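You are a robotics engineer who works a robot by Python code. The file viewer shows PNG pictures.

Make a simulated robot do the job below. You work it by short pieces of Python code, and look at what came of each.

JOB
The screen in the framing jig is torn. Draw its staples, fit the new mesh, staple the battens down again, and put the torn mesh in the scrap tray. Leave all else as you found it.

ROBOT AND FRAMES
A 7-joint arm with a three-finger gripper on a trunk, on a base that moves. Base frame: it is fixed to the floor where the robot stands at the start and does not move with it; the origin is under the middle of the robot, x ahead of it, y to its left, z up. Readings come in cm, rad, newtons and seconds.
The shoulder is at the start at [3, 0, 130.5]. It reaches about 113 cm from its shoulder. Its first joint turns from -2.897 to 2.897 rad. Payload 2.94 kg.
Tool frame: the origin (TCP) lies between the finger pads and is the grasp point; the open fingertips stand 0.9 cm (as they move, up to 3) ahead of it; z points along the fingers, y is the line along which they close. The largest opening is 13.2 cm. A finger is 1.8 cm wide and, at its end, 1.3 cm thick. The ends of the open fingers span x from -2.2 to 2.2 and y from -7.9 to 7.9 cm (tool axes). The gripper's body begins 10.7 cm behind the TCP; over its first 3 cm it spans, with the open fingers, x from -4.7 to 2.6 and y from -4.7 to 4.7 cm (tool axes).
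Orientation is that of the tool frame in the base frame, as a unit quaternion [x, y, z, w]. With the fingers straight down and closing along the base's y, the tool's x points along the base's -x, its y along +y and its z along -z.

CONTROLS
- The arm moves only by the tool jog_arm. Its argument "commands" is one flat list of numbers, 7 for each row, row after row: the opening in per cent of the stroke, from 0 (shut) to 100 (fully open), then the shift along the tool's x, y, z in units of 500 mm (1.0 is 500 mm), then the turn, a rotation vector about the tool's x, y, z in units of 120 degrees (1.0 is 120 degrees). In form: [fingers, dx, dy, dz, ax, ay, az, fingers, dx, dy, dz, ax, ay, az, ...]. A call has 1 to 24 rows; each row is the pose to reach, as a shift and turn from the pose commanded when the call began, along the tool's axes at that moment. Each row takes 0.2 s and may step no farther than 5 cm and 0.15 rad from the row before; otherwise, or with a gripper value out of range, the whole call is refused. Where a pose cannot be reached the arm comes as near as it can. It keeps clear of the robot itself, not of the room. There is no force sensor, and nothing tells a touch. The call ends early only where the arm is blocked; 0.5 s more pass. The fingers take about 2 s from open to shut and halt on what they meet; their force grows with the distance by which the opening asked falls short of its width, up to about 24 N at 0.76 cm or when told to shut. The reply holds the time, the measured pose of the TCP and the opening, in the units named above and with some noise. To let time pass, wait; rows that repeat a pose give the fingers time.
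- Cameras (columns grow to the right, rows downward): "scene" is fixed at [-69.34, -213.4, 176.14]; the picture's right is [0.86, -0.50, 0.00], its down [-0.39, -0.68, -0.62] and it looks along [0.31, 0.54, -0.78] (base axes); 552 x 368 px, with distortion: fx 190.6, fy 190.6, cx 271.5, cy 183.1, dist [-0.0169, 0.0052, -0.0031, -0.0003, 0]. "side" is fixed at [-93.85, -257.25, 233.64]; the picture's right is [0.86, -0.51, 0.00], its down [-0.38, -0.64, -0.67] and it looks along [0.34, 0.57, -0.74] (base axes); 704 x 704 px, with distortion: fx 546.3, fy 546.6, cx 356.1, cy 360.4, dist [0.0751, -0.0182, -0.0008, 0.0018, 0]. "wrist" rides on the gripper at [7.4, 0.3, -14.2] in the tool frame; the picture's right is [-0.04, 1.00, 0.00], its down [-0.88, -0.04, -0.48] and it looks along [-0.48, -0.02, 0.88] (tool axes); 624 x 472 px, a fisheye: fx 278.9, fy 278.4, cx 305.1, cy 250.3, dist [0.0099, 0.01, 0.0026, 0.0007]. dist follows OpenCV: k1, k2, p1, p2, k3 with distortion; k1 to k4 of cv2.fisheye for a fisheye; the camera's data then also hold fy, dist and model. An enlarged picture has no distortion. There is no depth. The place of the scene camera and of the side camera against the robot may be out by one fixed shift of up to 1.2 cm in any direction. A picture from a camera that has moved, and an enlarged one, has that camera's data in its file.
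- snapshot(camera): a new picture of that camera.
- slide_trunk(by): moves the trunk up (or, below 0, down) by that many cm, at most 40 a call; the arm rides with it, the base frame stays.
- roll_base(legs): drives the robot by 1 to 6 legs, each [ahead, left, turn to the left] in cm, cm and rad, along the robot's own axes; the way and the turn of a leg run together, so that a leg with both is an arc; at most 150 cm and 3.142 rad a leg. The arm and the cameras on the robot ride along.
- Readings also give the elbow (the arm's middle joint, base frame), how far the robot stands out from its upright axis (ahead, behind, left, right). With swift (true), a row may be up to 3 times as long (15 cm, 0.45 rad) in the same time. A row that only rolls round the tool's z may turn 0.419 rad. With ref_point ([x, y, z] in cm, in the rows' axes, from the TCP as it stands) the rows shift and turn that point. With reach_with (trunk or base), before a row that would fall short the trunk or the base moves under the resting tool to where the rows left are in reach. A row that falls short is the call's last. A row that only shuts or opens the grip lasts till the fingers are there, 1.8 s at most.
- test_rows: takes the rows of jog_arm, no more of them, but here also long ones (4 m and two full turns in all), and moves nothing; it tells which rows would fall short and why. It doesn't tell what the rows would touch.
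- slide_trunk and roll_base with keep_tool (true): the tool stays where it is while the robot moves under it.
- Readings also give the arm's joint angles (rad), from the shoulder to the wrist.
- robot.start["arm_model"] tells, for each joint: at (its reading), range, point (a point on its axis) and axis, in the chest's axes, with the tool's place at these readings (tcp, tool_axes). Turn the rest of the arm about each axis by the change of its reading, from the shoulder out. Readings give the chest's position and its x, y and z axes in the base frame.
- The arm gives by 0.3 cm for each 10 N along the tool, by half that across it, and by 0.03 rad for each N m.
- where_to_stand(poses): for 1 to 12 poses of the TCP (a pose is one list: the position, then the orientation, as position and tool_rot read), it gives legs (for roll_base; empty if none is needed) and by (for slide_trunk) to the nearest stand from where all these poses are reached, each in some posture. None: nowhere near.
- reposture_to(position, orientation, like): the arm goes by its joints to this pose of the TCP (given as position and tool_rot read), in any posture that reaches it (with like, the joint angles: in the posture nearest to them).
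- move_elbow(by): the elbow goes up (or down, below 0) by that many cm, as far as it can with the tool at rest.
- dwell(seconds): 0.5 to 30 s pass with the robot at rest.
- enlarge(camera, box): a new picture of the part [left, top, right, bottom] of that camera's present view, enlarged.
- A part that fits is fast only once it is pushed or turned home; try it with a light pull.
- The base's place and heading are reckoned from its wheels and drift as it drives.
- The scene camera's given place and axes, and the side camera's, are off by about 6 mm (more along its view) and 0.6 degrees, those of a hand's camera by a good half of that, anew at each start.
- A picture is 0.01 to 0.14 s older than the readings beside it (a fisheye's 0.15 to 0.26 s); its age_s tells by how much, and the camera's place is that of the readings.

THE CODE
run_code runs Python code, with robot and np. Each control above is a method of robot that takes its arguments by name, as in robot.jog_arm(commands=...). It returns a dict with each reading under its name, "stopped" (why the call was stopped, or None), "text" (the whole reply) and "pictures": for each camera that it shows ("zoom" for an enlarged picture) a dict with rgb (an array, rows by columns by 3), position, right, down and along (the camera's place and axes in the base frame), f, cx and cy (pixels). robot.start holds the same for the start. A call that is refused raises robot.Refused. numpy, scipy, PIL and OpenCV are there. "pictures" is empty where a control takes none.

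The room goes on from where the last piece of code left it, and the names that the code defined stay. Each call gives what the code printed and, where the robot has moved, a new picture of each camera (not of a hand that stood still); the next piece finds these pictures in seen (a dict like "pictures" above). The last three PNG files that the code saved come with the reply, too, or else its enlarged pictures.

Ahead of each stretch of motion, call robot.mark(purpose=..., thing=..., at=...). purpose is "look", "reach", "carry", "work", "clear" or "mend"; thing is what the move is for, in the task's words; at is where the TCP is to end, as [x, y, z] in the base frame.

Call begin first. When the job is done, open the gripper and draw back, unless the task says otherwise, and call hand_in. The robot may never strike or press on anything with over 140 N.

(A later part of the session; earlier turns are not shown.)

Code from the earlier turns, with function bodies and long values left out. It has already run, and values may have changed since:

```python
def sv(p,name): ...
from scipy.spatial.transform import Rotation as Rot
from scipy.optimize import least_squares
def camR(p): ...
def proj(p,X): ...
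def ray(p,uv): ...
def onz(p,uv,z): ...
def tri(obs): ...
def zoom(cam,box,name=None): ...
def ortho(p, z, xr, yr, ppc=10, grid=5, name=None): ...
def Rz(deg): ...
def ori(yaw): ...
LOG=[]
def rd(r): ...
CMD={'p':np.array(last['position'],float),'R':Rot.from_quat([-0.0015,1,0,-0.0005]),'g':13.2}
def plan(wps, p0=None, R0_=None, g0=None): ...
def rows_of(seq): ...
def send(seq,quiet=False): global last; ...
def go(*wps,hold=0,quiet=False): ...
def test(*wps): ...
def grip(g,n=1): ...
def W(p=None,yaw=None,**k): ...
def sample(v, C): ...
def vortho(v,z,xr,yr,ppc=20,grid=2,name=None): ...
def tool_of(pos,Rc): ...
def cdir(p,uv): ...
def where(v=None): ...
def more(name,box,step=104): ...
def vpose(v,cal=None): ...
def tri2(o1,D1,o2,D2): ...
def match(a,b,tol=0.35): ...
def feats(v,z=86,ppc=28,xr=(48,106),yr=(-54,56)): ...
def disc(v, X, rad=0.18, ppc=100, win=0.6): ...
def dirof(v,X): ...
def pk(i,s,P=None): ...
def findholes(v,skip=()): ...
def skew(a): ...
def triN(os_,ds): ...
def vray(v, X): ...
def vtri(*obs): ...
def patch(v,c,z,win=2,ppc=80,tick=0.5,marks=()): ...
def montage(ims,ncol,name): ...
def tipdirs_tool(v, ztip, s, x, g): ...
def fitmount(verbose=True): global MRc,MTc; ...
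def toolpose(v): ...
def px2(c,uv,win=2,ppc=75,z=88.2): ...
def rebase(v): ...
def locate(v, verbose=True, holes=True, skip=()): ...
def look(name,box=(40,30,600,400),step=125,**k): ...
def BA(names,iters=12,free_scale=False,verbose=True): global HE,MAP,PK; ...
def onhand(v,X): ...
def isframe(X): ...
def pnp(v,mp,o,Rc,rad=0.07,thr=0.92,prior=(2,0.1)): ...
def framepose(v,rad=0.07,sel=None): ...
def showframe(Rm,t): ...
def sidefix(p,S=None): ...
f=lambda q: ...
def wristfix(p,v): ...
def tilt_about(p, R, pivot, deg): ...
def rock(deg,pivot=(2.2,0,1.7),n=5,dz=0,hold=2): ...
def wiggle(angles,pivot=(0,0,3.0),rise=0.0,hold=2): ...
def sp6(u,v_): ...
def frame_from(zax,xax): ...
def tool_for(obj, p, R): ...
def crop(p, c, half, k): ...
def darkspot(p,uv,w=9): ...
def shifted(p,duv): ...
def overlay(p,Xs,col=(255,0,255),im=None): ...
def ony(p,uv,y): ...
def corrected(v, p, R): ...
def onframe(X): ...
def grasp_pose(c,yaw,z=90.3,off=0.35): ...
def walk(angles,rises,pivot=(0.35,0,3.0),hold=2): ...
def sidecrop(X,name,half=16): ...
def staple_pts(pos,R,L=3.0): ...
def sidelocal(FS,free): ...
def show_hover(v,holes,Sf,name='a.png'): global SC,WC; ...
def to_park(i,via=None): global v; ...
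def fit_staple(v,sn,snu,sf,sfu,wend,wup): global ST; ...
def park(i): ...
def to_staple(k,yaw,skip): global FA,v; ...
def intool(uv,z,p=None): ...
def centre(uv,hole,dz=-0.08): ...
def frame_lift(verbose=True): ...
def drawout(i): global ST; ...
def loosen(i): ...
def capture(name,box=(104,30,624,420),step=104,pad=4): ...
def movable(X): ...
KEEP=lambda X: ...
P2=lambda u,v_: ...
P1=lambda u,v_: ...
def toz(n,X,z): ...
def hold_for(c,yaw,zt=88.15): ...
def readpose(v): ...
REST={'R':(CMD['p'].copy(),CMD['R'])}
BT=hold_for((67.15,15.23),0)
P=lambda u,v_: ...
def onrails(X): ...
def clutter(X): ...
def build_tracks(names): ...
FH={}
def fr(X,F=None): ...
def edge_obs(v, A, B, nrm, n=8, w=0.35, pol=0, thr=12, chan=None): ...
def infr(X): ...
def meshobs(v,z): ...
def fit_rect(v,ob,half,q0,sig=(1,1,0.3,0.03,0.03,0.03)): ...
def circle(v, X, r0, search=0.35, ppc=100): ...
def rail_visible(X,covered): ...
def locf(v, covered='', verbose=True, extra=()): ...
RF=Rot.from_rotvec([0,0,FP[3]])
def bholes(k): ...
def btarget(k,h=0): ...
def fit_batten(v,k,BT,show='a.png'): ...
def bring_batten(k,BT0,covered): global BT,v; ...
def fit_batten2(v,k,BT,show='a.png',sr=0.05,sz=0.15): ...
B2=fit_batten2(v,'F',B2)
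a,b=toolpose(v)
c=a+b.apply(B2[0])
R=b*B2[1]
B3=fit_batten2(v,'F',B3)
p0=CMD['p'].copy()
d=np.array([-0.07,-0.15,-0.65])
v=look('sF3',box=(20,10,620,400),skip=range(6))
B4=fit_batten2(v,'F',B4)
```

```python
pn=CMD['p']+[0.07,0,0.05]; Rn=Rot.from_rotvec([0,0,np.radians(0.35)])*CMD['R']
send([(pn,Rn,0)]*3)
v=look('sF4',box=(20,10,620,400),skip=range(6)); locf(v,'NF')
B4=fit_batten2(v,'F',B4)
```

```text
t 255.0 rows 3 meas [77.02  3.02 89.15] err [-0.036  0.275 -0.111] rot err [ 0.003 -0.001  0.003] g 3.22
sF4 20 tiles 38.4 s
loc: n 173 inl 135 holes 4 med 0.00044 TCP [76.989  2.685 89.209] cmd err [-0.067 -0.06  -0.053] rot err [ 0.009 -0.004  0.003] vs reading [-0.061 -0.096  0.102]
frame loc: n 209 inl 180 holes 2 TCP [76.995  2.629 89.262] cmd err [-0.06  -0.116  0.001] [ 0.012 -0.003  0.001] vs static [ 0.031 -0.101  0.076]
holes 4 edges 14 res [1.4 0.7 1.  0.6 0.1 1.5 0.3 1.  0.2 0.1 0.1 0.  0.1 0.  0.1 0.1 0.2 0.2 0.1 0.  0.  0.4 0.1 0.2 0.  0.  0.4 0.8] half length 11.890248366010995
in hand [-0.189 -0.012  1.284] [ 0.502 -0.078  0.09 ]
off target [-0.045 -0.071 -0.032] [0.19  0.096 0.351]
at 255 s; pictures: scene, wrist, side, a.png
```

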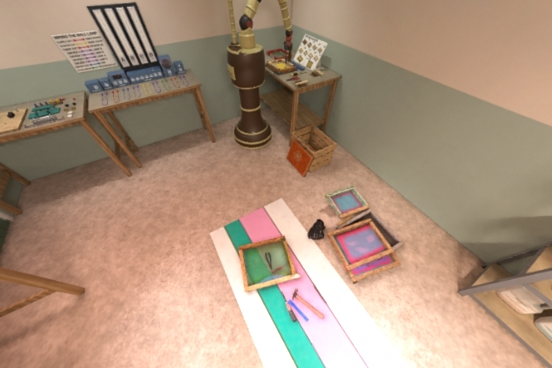

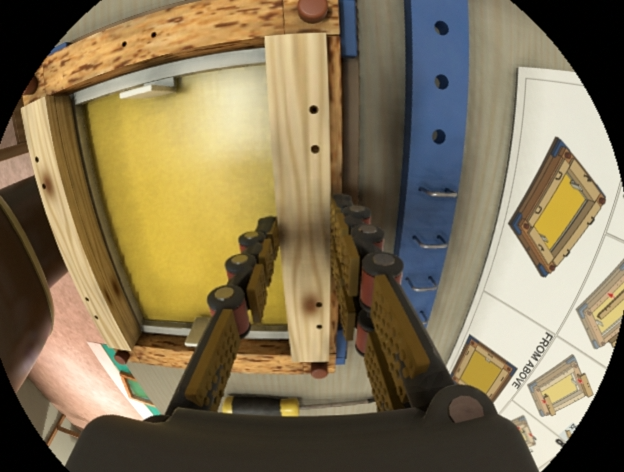

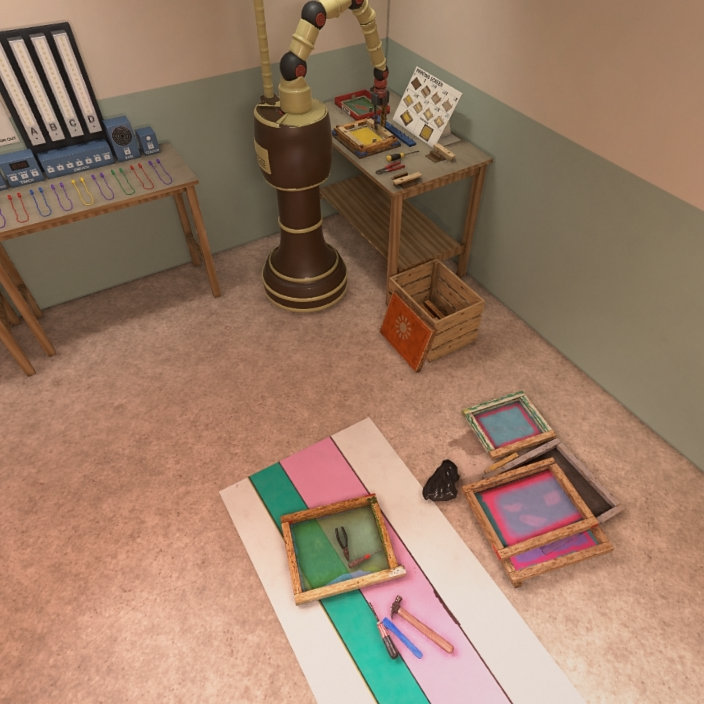

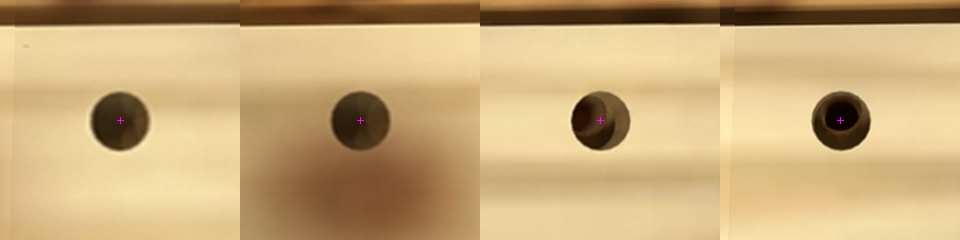

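```python
def lie(v,k,z=None,show=None):
    pt,Rt=btarget(k); out=[]; ims=[]
    for h in bholes(k):
        X=pt+Rt.apply(h)
        if z is not None: X[2]=z
        d=circle(v,X,0.25); ims.append(patch(v,X,X[2],win=1,ppc=120,marks=[X]))
        print(k,h,None if d is None else RF.inv().apply(d[0]-X).round(3), None if d is None else d[1:])
    if show: montage(ims,4,show)
lie(v,'N',show='a.png'); lie(v,'F',z=87.98)
vortho(v,88.0,(55,80),(-14,19),ppc=36,name='b.png')
print([ (np.round((l[4]*l[1].inv()).as_rotvec()*1000).tolist(), (l[3]-l[0]).round(2).tolist()) for l in LOG[-14:]])
```

```text
N [-7.6 -0.8  0. ] [0.086 0.115 0.   ] (np.float32(0.3776331),)
N [-5.4 -0.8  0. ] [0.09  0.085 0.   ] (np.float32(0.38606587),)
N [ 5.4 -0.8  0. ] [ 0.11  -0.001  0.   ] (np.float32(0.38729843),)
N [ 7.6 -0.8  0. ] [ 0.105 -0.006  0.   ] (np.float32(0.37474552),)
F [-7.6  0.8  0. ] [ 0.005 -0.03   0.   ] (np.float32(0.38729843),)
F [-5.4  0.8  0. ] [-0.02 -0.05  0.  ] (np.float32(0.3823714),)
F [5.4 0.8 0. ] [-0.09 -0.07  0.  ] (np.float32(0.38700426),)
F [7.6 0.8 0. ] [-0.08 -0.07  0.  ] (np.float32(0.38729843),)
[([2.0, 3.0, -1.0], [-0.07, 0.22, -0.13]), ([2.0, 0.0, -2.0], [-0.07, 0.22, -0.25]), ([4.0, 2.0, -2.0], [-0.08, 0.24, -0.22]), ([1.0, 4.0, 2.0], [-0.22, 0.05, -0.23]), ([-0.0, -1.0, 8.0], [-0.13, 0.15, -0.11]), ([1.0, 3.0, -0.0], [-0.08, 0.23, -0.09]), ([1.0, 3.0, -0.0], [-0.13, 0.23, -0.11]), ([-1.0, 1.0, 1.0], [-0.1, 0.2, -0.18]), ([-0.0, 3.0, 1.0], [-0.05, 0.19, -0.19]), ([-0.0, 3.0, -1.0], [-0.14, 0.33, -0.08]), ([2.0, 4.0, -3.0], [0.0, 0.33, 0.7]), ([7.0, 1.0, -2.0], [0.05, 0.24, -0.1]), ([5.0, -2.0, -1.0], [0.01, 0.32, -0.06]), ([3.0, -1.0, 3.0], [-0.04, 0.28, -0.11])]
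at 255 s; pictures: a.png, b.png
```

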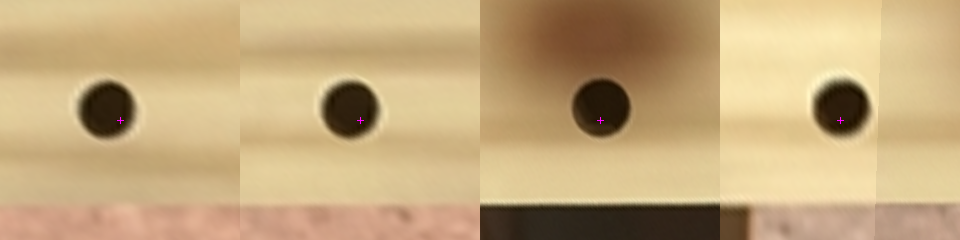

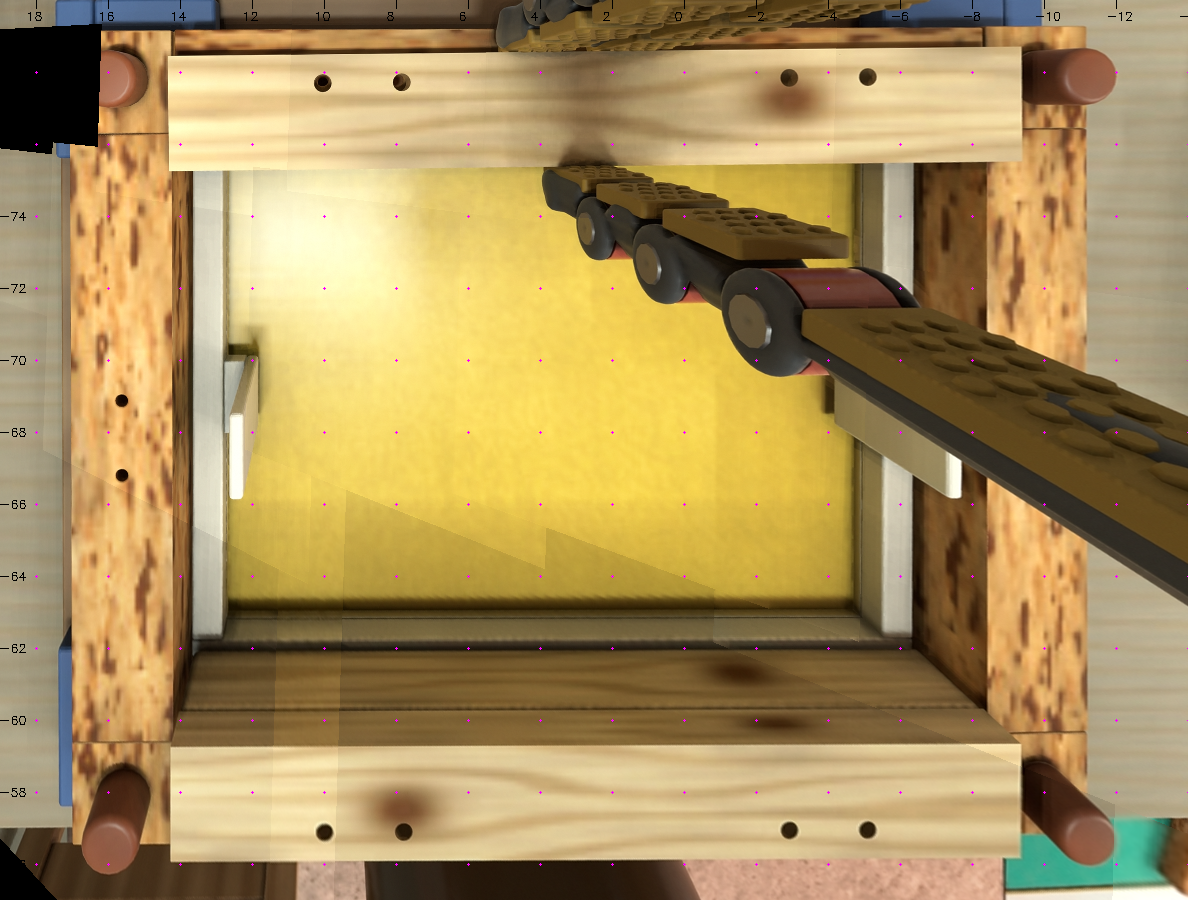

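```python
pn=CMD['p']+[0.08,0.04,0.0]; Rn=Rot.from_rotvec([0,0,np.radians(-0.12)])*CMD['R']
send([(pn,Rn,0)]*2)
v=look('sF5',box=(20,10,620,400),skip=range(6)); locf(v,'NF')
B4=fit_batten2(v,'F',B4); lie(v,'F',z=87.96)
```

```text
t 255.5 rows 2 meas [77.02  3.03 89.15] err [-0.116  0.245 -0.111] rot err [ 0.005 -0.002  0.004] g 3.22
sF5 20 tiles 39.3 s
loc: n 170 inl 138 holes 4 med 0.00044 TCP [76.993  2.685 89.23 ] cmd err [-0.142 -0.1   -0.032] rot err [ 0.009 -0.002  0.005] vs reading [-0.047 -0.09   0.12 ]
frame loc: n 208 inl 183 holes 2 TCP [76.997  2.632 89.262] cmd err [-0.138 -0.153  0.001] [ 0.011 -0.003  0.003] vs static [ 0.013 -0.096  0.054]
holes 4 edges 12 res [0.7 0.9 0.5 1.  0.  0.3 0.1 0.9 0.3 0.2 0.1 0.1 0.1 0.  0.  0.2 0.1 0.  0.  0.5 0.  0.2 0.  0.  0.4 0.9] half length 11.89255475212795
in hand [-0.19  -0.012  1.289] [ 0.619 -0.084  0.111]
off target [-0.043 -0.07  -0.037] [0.146 0.236 0.336]
F [-7.6  0.8  0. ] [ 0.005 -0.045  0.   ] (np.float32(0.38729843),)
F [-5.4  0.8  0. ] [-0.02  -0.065  0.   ] (np.float32(0.3822055),)
F [5.4 0.8 0. ] [-0.085 -0.075  0.   ] (np.float32(0.3868872),)
F [7.6 0.8 0. ] [-0.08  -0.065  0.   ] (np.float32(0.38729843),)
at 256 s; pictures: scene, wrist, side, a.png
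```

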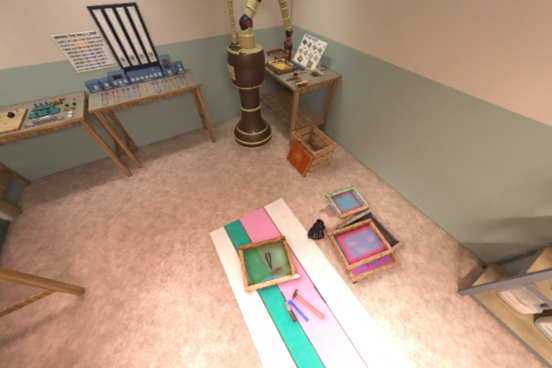

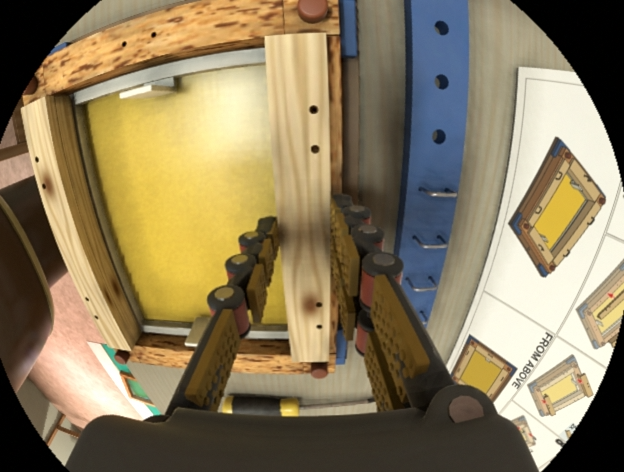

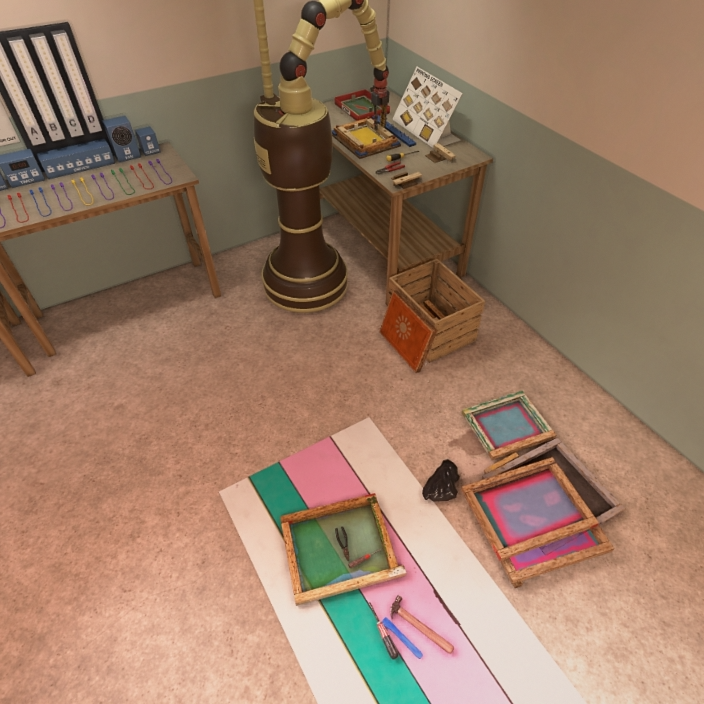

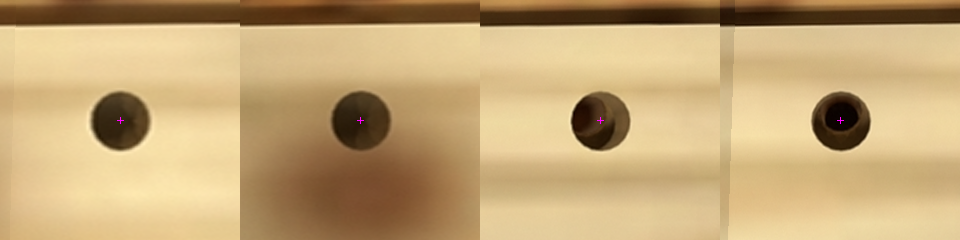

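```python
pn=CMD['p']+[0.10,0.02,0.0]; Rn=Rot.from_rotvec([0,0,np.radians(-0.08)])*CMD['R']
send([(pn,Rn,0)]*2)
v=look('sF6',box=(20,10,620,400),skip=range(6)); locf(v,'NF')
B4=fit_batten2(v,'F',B4); lie(v,'F',z=87.96)
```

```text
t 256.2 rows 2 meas [77.07  3.17 89.11] err [-0.166  0.365 -0.151] rot err [ 0.003 -0.001 -0.003] g 3.22
sF6 20 tiles 37.9 s
loc: n 170 inl 139 holes 4 med 0.00045 TCP [77.107  2.72  89.228] cmd err [-0.128 -0.085 -0.033] rot err [0.008 0.001 0.002] vs reading [ 0.052 -0.106 -0.028]
frame loc: n 216 inl 193 holes 2 TCP [77.11   2.667 89.266] cmd err [-0.126 -0.138  0.005] [ 0.011  0.001 -0.001] vs static [ 0.024 -0.095  0.059]
holes 4 edges 12 res [0.5 0.8 0.4 1.1 0.4 0.  0.2 0.6 0.2 0.2 0.1 0.3 0.1 0.1 0.1 0.2 0.1 0.1 0.1 0.4 0.  0.1 0.  0.  0.5 0.9] half length 11.89548313714498
in hand [-0.192 -0.012  1.293] [ 0.667 -0.047  0.117]
off target [ 0.063 -0.039 -0.036] [0.147 0.527 0.042]
F [-7.6  0.8  0. ] [ 0.075 -0.02   0.   ] (np.float32(0.38729843),)
F [-5.4  0.8  0. ] [ 0.06 -0.04  0.  ] (np.float32(0.38256976),)
F [5.4 0.8 0. ] [ 0.06 -0.04  0.  ] (np.float32(0.38500175),)
F [7.6 0.8 0. ] [ 0.06 -0.03  0.  ] (np.float32(0.38729843),)
at 256 s; pictures: scene, wrist, side, a.png
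```

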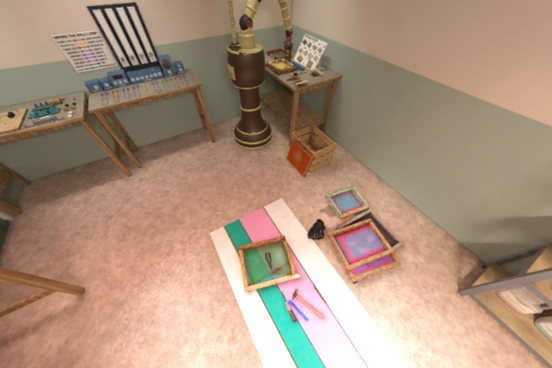

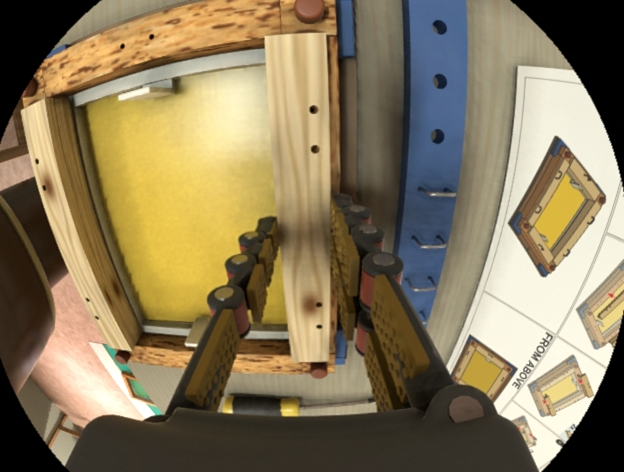

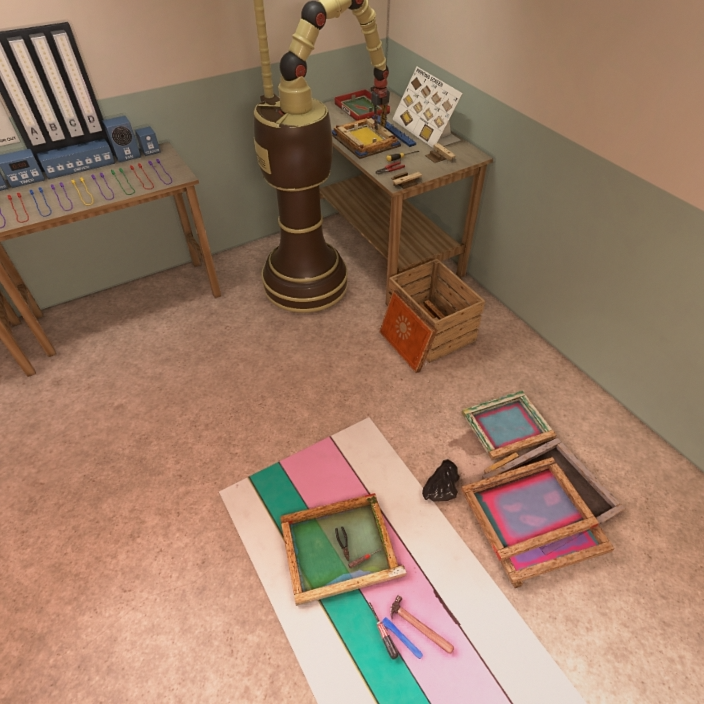

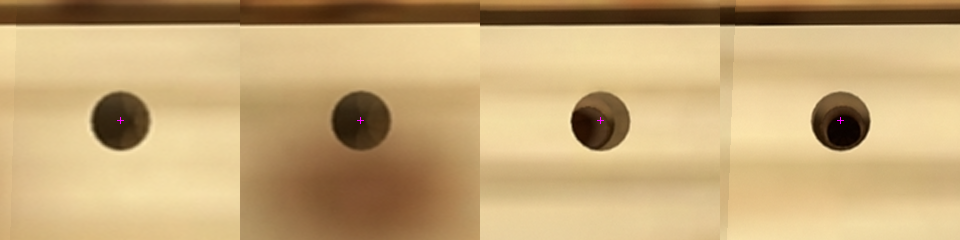

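```python
pn=CMD['p'].copy()
robot.mark(purpose='clear',thing='far long batten',at=[float(x) for x in pn+[0,0,2.2]])
grip(4.5,1)
pR,RRr=REST['R']; pR=pR+[0,0,0.25]
robot.mark(purpose='reach',thing='right short batten',at=[float(x) for x in pR])
go(W(pn+[0,0,2.2],v=1.4),W(pn+[-0.2,-0.8,4.6],v=3,r=2),dict(p=[pR[0],pR[1]+0.4,93.6],R=RRr,g=4.4,v=4.5,r=2.2),dict(p=pR+[0,0,2.2],v=2),dict(p=pR,v=1.2),hold=2)
zoom('wrist',[205,100,405,340],'a.png'); sidecrop(pR-[0,0,1.5],'b.png',30)
```

```text
t 256.9 rows 1 meas [77.09  2.95 89.09] err [-0.146  0.145 -0.171] rot err [ 0.003 -0.001 -0.003] g 4.51
t 261.9 rows 21 meas [ 65.93 -47.72  87.44] err [ 0.053  0.186 -0.236] rot err [ 0.004  0.006 -0.001] g 4.51
at 262 s; pictures: scene, wrist, side, a.png, b.png
```

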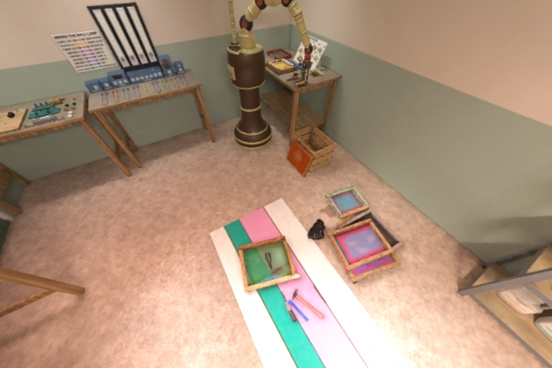

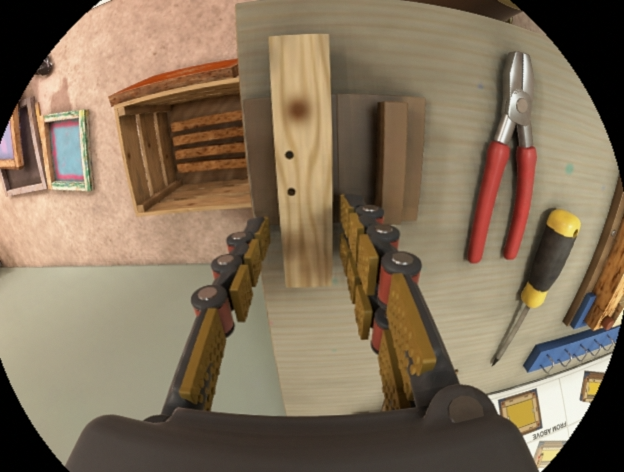

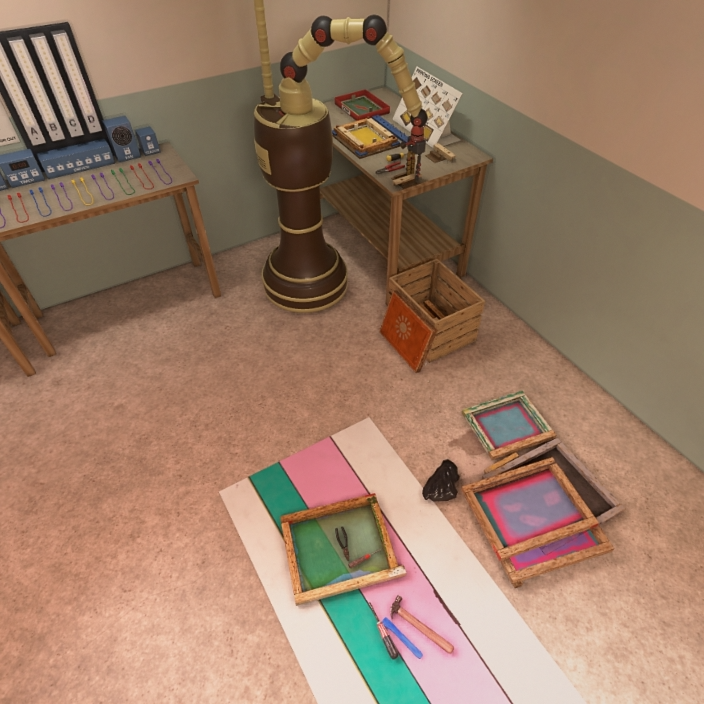

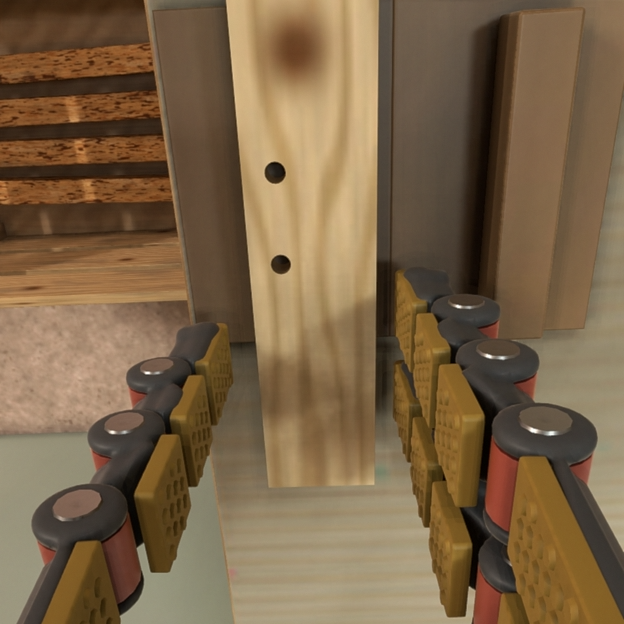

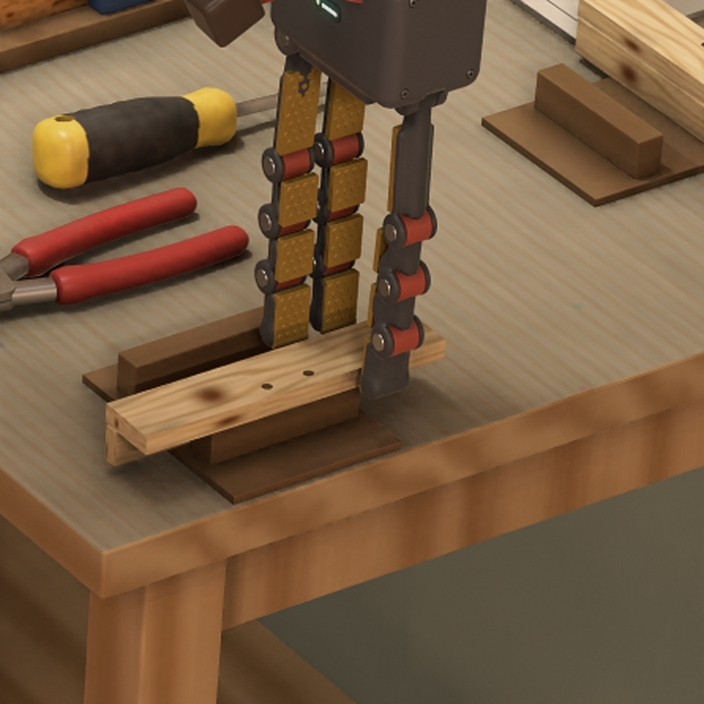

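```python
def bring_short(k,BT0,covered,h=3.35,tilt=2.0,dx=0.12):
    global v,BT
    p,R=btarget(k,h); pt,Rt=tool_for(BT0,p+[dx,0,0.28],Rot.from_rotvec([0,-np.radians(tilt),0])*R); pt=pt+[0.05,0.0,0.05]
    robot.mark(purpose='carry',thing=dict(R='right short',L='left short')[k]+' batten, back to the frame',at=[float(x) for x in pt])
    grip(0,1); p0=CMD['p'].copy(); wps=[W(p0+[0,0,2.4],v=1.1)]
    if p0[0]>92: wps+=[W([p0[0]-1,p0[1],94.4],v=2.2,r=2),W([86,-33,95.2],v=4,r=4)]
    else: wps+=[W([p0[0],p0[1]+0.6,94.8],v=2.2,r=2.2)]
    go(*wps,dict(p=[pt[0],pt[1]-0.3,95.8],R=Rt,v=4.5,r=1.6),dict(p=pt,R=Rt,v=0.9),hold=3)
    v=look('r'+k,box=(20,10,620,400),skip=range(6)); locf(v,covered+k)
    BT=fit_batten2(v,k,BT0,sr=0.015)
# check the sign of the tilt: the -x end is to be the lower one
print((Rot.from_rotvec([0,-np.radians(2),0])).apply([-8,0,0]))
bring_short('R',(np.array([3.88,0,1.5]),Rot.identity()),'NF')
sidecrop(fr([0,-11,2]),'b.png',28)
```

```text
[-7.995  0.    -0.279]
t 263.1 rows 1 meas [ 65.92 -47.73  87.4 ] err [ 0.043  0.176 -0.276] rot err [ 0.004  0.004 -0.001] g 3.21
t 267.8 rows 20 meas [71.45 -9.94 93.33] err [0.045 0.275 0.006] rot err [0.    0.001 0.   ] g 3.21
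rR 20 tiles 38.1 s
loc: n 164 inl 125 holes 4 med 0.00042 TCP [ 71.441 -10.143  93.381] cmd err [0.036 0.072 0.057] rot err [0.    0.003 0.002] vs reading [-0.004  0.09   0.073]
frame loc: n 143 inl 137 holes 2 TCP [ 71.322 -10.205  93.433] cmd err [-0.083  0.009  0.11 ] [-0.     0.001 -0.002] vs static [-0.136 -0.021  0.041]
holes 2 edges 13 res [0.  0.  0.  1.2 0.5 0.4 0.3 0.1 0.1 0.1 0.1 0.  6.  0.4 0.2 0.1 0.2 0.  0.2 0.1 0.  0.7 0.5] half length 7.9094124597736055
in hand [ 3.852 -0.009  1.494] [0.094 0.107 0.028]
off target [0.113 0.008 3.802] [-0.114 -1.818 -0.173]
at 268 s; pictures: scene, wrist, side, a.png, b.png
```

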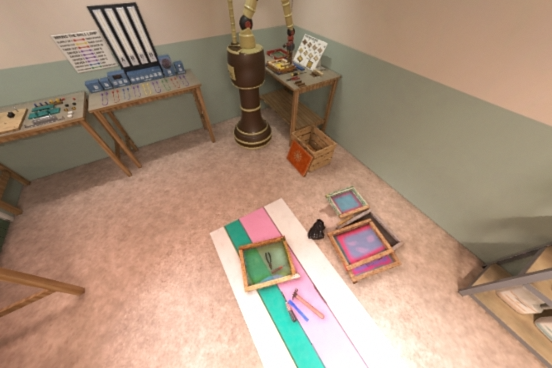

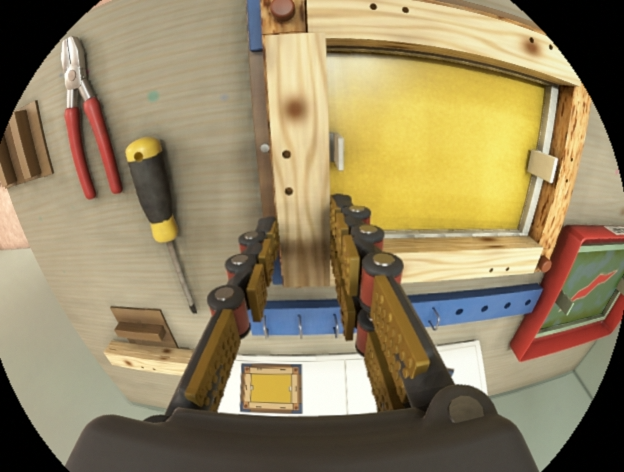

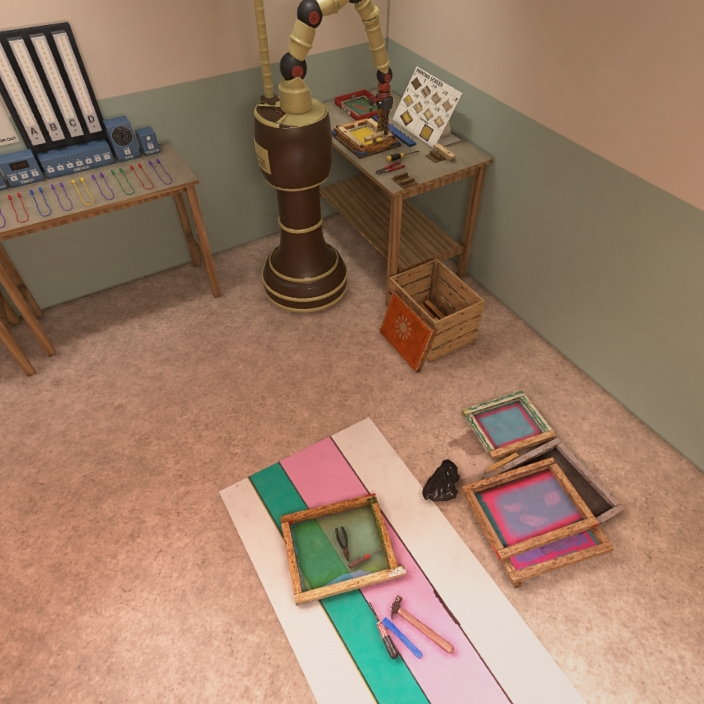

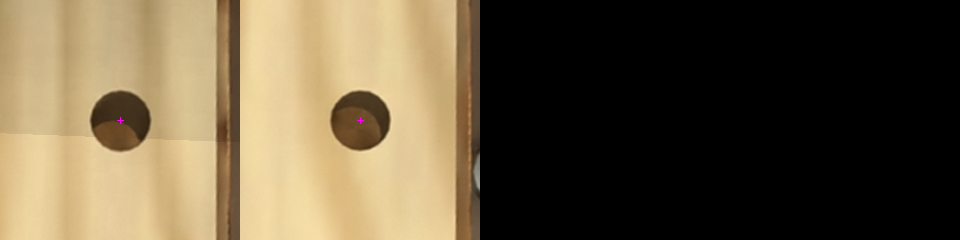

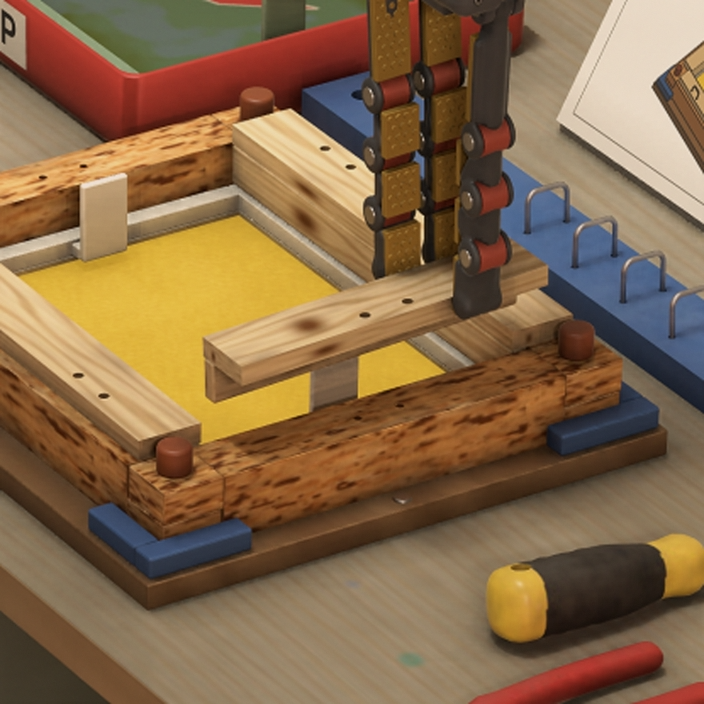

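```python
pose_f=v['pose']; print('frame pose'); lie(v,'N',z=87.96); lie(v,'F',z=87.96)
locate(v,skip=range(6)); pose_s=v['pose']; print('static pose'); lie(v,'N',z=87.96); lie(v,'F',z=87.96)
for key in (('L',-1),('L',1)): print(key, disc(v,FH[key],rad=0.18,ppc=80,win=0.6),FH[key])
vortho(v,87.96,(55,80),(-14,19),ppc=36,name='b.png')
```

```text
frame pose
N [-7.6 -0.8  0. ] [-0.145  0.001  0.   ] (np.float32(0.38729843),)
N [-5.4 -0.8  0. ] [-0.125 -0.004  0.   ] (np.float32(0.38729843),)
N [ 5.4 -0.8  0. ] [-0.045 -0.02   0.   ] (np.float32(0.378253),)
N [ 7.6 -0.8  0. ] [-0.015 -0.02   0.   ] (np.float32(0.38729843),)
F [-7.6  0.8  0. ] None None
F [-5.4  0.8  0. ] None None
F [5.4 0.8 0. ] [ 0.075 -0.035  0.   ] (np.float32(0.38729843),)
F [7.6 0.8 0. ] [ 0.07 -0.04  0.  ] (np.float32(0.25923553),)
loc: n 162 inl 125 holes 4 med 0.00041 TCP [ 71.441 -10.143  93.381] cmd err [0.036 0.072 0.057] rot err [0.    0.003 0.002] vs reading [-0.004  0.09   0.073]
static pose
N [-7.6 -0.8  0. ] [-0.045  0.     0.   ] (np.float32(0.38729843),)
N [-5.4 -0.8  0. ] [-0.035 -0.01   0.   ] (np.float32(0.38729843),)
N [ 5.4 -0.8  0. ] [-0.    -0.035  0.   ] (np.float32(0.37831727),)
N [ 7.6 -0.8  0. ] [ 0.02  -0.035  0.   ] (np.float32(0.38729843),)
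F [-7.6  0.8  0. ] None None
F [-5.4  0.8  0. ] None None
F [5.4 0.8 0. ] [0.075 0.01  0.   ] (np.float32(0.38729843),)
F [7.6 0.8 0. ] [ 0.05 -0.    0.  ] (np.float32(0.25881058),)
('L', -1) (array([66.127, 15.994, 87.008]), np.float64(0.17673188049071525)) [66.134 15.989 87.008]
('L', 1) (array([68.331, 16.008, 87.009]), np.float64(0.17375184392616932)) [68.338 15.994 87.009]
at 268 s; pictures: b.png
```

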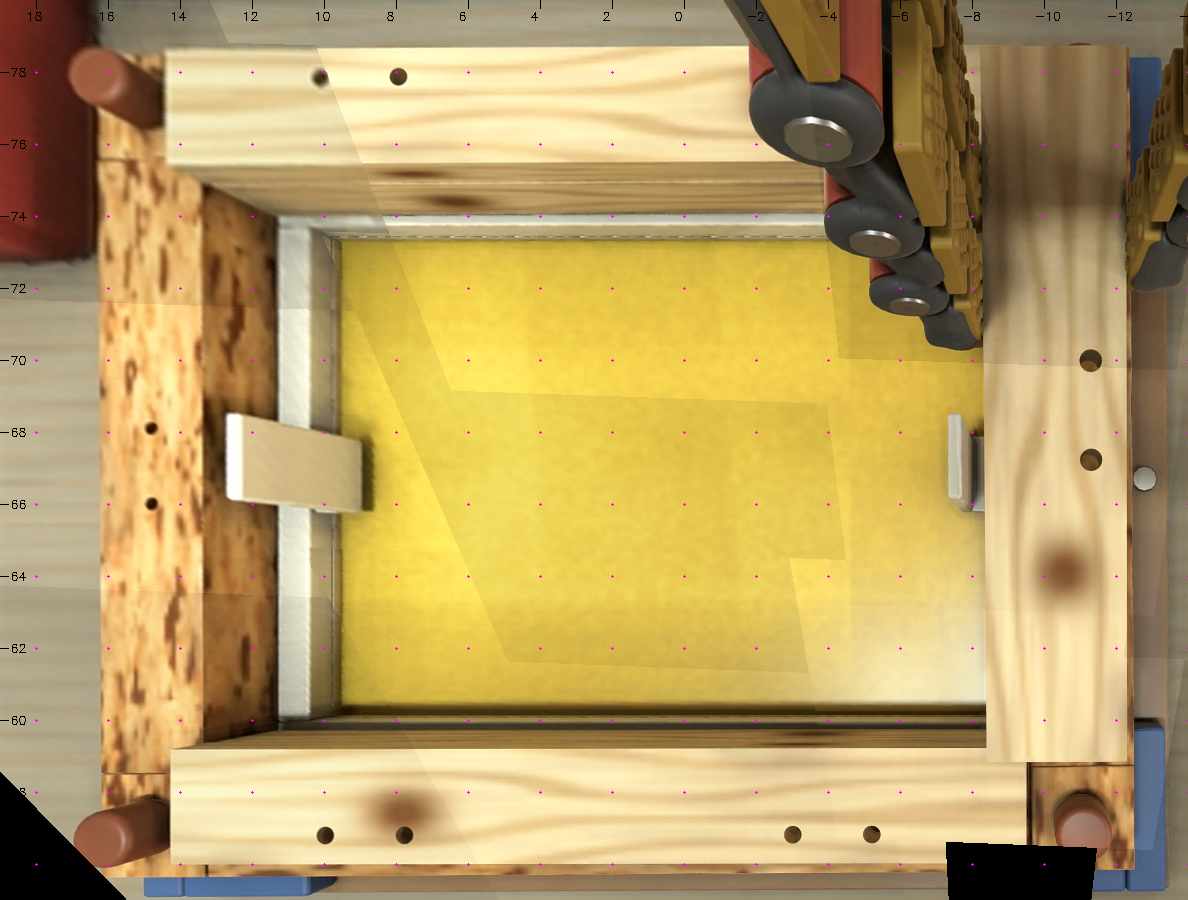

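```python
BT=fit_batten2(v,'R',BT,sr=0.015,show=None)
def lower_short(k,dx=0.0,dy=0.0):
    p,R=btarget(k,0); seq=[]
    for h,t,x in ((3.25,1.8,0.02),(2.8,1.6,-0.04),(2.3,1.2,-0.06),(1.7,0.6,-0.03),(1.1,0,0),(0.55,0,0),(0.15,0,0),(-0.03,0,0)):
        q,Rq=corrected(v,*tool_for(BT,p+[x+dx,dy,h],Rot.from_rotvec([0,-np.radians(t),0])*R)); seq.append((q,Rq,0))
    print('first step',seq[0][0]-CMD['p'],'end',seq[-1][0])
    robot.mark(purpose='carry',thing=dict(R='right short',L='left short')[k]+' batten, onto the frame',at=[float(x) for x in seq[-1][0]])
    send(seq+[seq[-1]]*2)
lower_short('R')
v=look('sR',box=(20,10,620,400),skip=range(6))
BT1=fit_batten2(v,'R',BT,sr=0.03); lie(v,'N',z=87.96); lie(v,'R',z=87.96)
sidecrop(fr([0,-11,1]),'b.png',28)
```

```text
holes 2 edges 13 res [0.  0.1 0.  0.7 0.5 0.4 0.3 0.1 0.1 0.1 0.  0.  5.8 0.4 0.2 0.1 0.2 0.  0.1 0.1 0.  0.6 0.4] half length 7.902355521325874
in hand [ 3.853 -0.009  1.487] [0.174 0.196 0.03 ]
off target [0.229 0.055 3.761] [-0.153 -1.652  0.067]
first step [-0.212 -0.065 -0.501] end [ 71.222 -10.28   89.422]
t 269.9 rows 10 meas [71.21 -9.96 89.29] err [-0.012  0.32  -0.132] rot err [-0.001  0.006  0.006] g 3.21
sR 20 tiles 35.2 s
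loc: n 113 inl 78 holes 4 med 0.00042 TCP [ 71.276 -10.289  89.463] cmd err [ 0.054 -0.009  0.041] rot err [-0.     0.006  0.002] vs reading [-0.042 -0.102  0.055]
holes 2 edges 13 res [0.6 0.2 0.6 1.8 0.2 0.2 0.2 0.1 0.1 0.1 2.3 0.5 1.2 0.3 0.9 0.1 0.1 0.4 0.2 0.9 0.3 0.1 1.5] half length 7.8324579472372
in hand [3.853 0.007 1.422] [0.051 1.812 0.359]
off target [ 0.013 -0.068  0.033] [ 0.082  1.819 -0.293]
N [-7.6 -0.8  0. ] [-0.035  0.     0.   ] (np.float32(0.38729843),)
N [-5.4 -0.8  0. ] [-0.03  -0.005  0.   ] (np.float32(0.38729843),)
N [ 5.4 -0.8  0. ] [ 0.01  -0.035  0.   ] (np.float32(0.37271056),)
N [ 7.6 -0.8  0. ] None None
R [-1.1 -0.8  0. ] [ 0.02 -0.08  0.  ] (np.float32(0.38729843),)
R [ 1.1 -0.8  0. ] [ 0.03  -0.085  0.   ] (np.float32(0.38729843),)
at 270 s; pictures: scene, wrist, side, a.png, b.png
```

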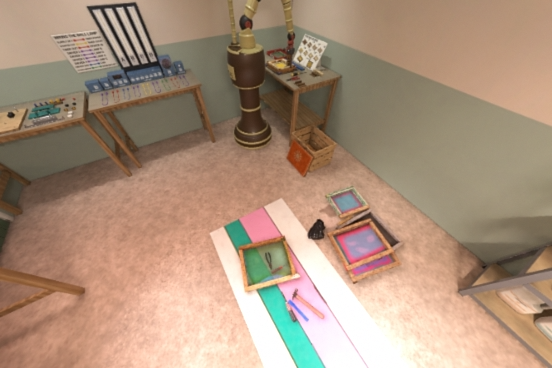

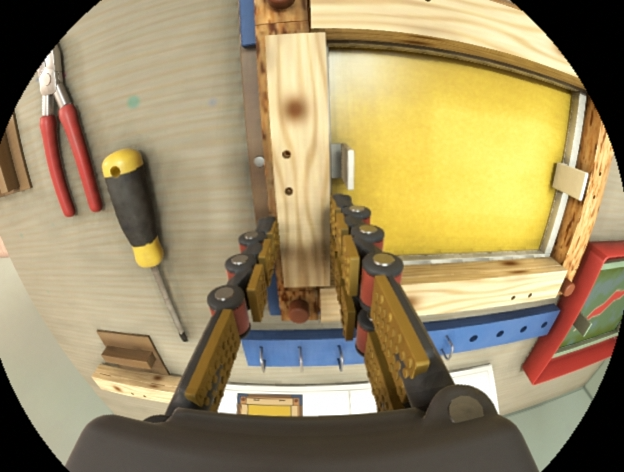

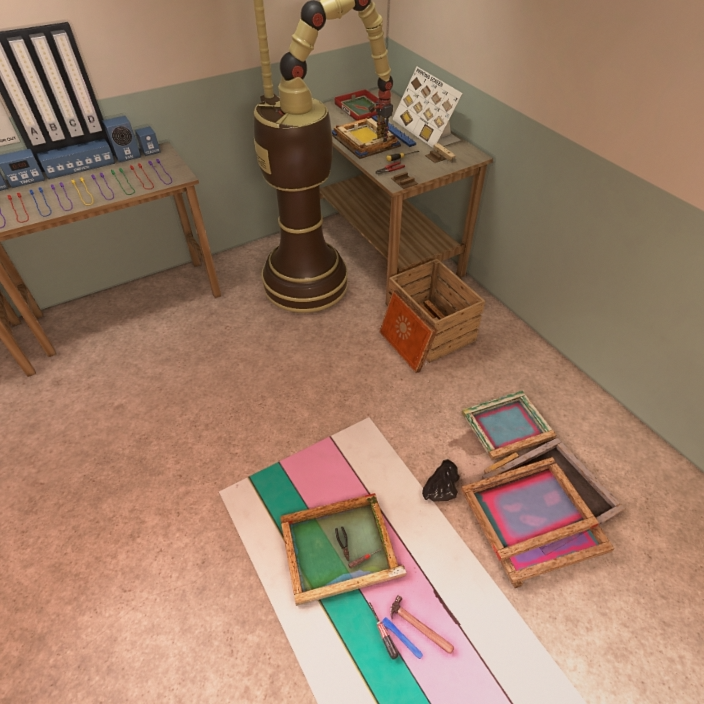

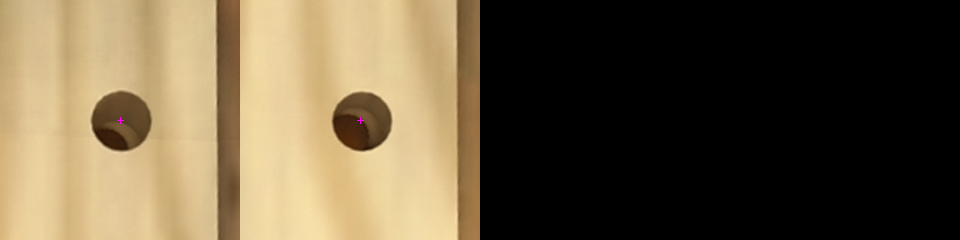

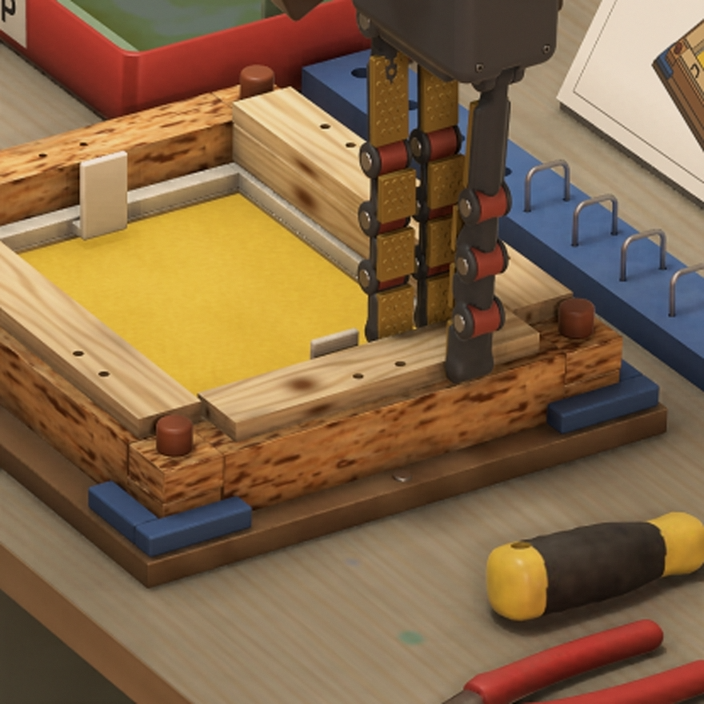

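```python
pn=CMD['p']+[0,0.09,0]; send([(pn,CMD['R'],0)])
robot.mark(purpose='clear',thing='right short batten',at=[float(x) for x in pn+[0,0,2.2]])
grip(4.4,1)
pL,RL_=REST['L']
robot.mark(purpose='reach',thing='left short batten',at=[float(x) for x in pL])
go(W(pn+[0,0,2.2],v=1.4),W(pn+[0.5,-0.8,4.6],v=3,r=2),dict(p=[86,-33,94.5],R=ori(-62),v=4.2,r=4),dict(p=[pL[0]-0.6,pL[1],93.6],R=RL_,v=3.5,r=2.2),dict(p=pL+[0,0,2.2],v=2),dict(p=pL,v=1.2),hold=2)
zoom('wrist',[205,100,405,340],'a.png'); sidecrop(pL-[0,0,1.5],'b.png',30)
```

```text
t 270.2 rows 1 meas [71.21 -9.96 89.29] err [-0.012  0.23  -0.132] rot err [-0.001  0.006  0.006] g 3.21
t 271.0 rows 1 meas [ 71.15 -10.    89.31] err [-0.072  0.19  -0.112] rot err [-0.001  0.008 -0.004] g 4.39
t 276.2 rows 22 meas [ 95.44 -38.45  87.34] err [-0.036  0.35  -0.196] rot err [ 0.004 -0.001 -0.001] g 4.39
at 276 s; pictures: scene, wrist, side, a.png, b.png
```

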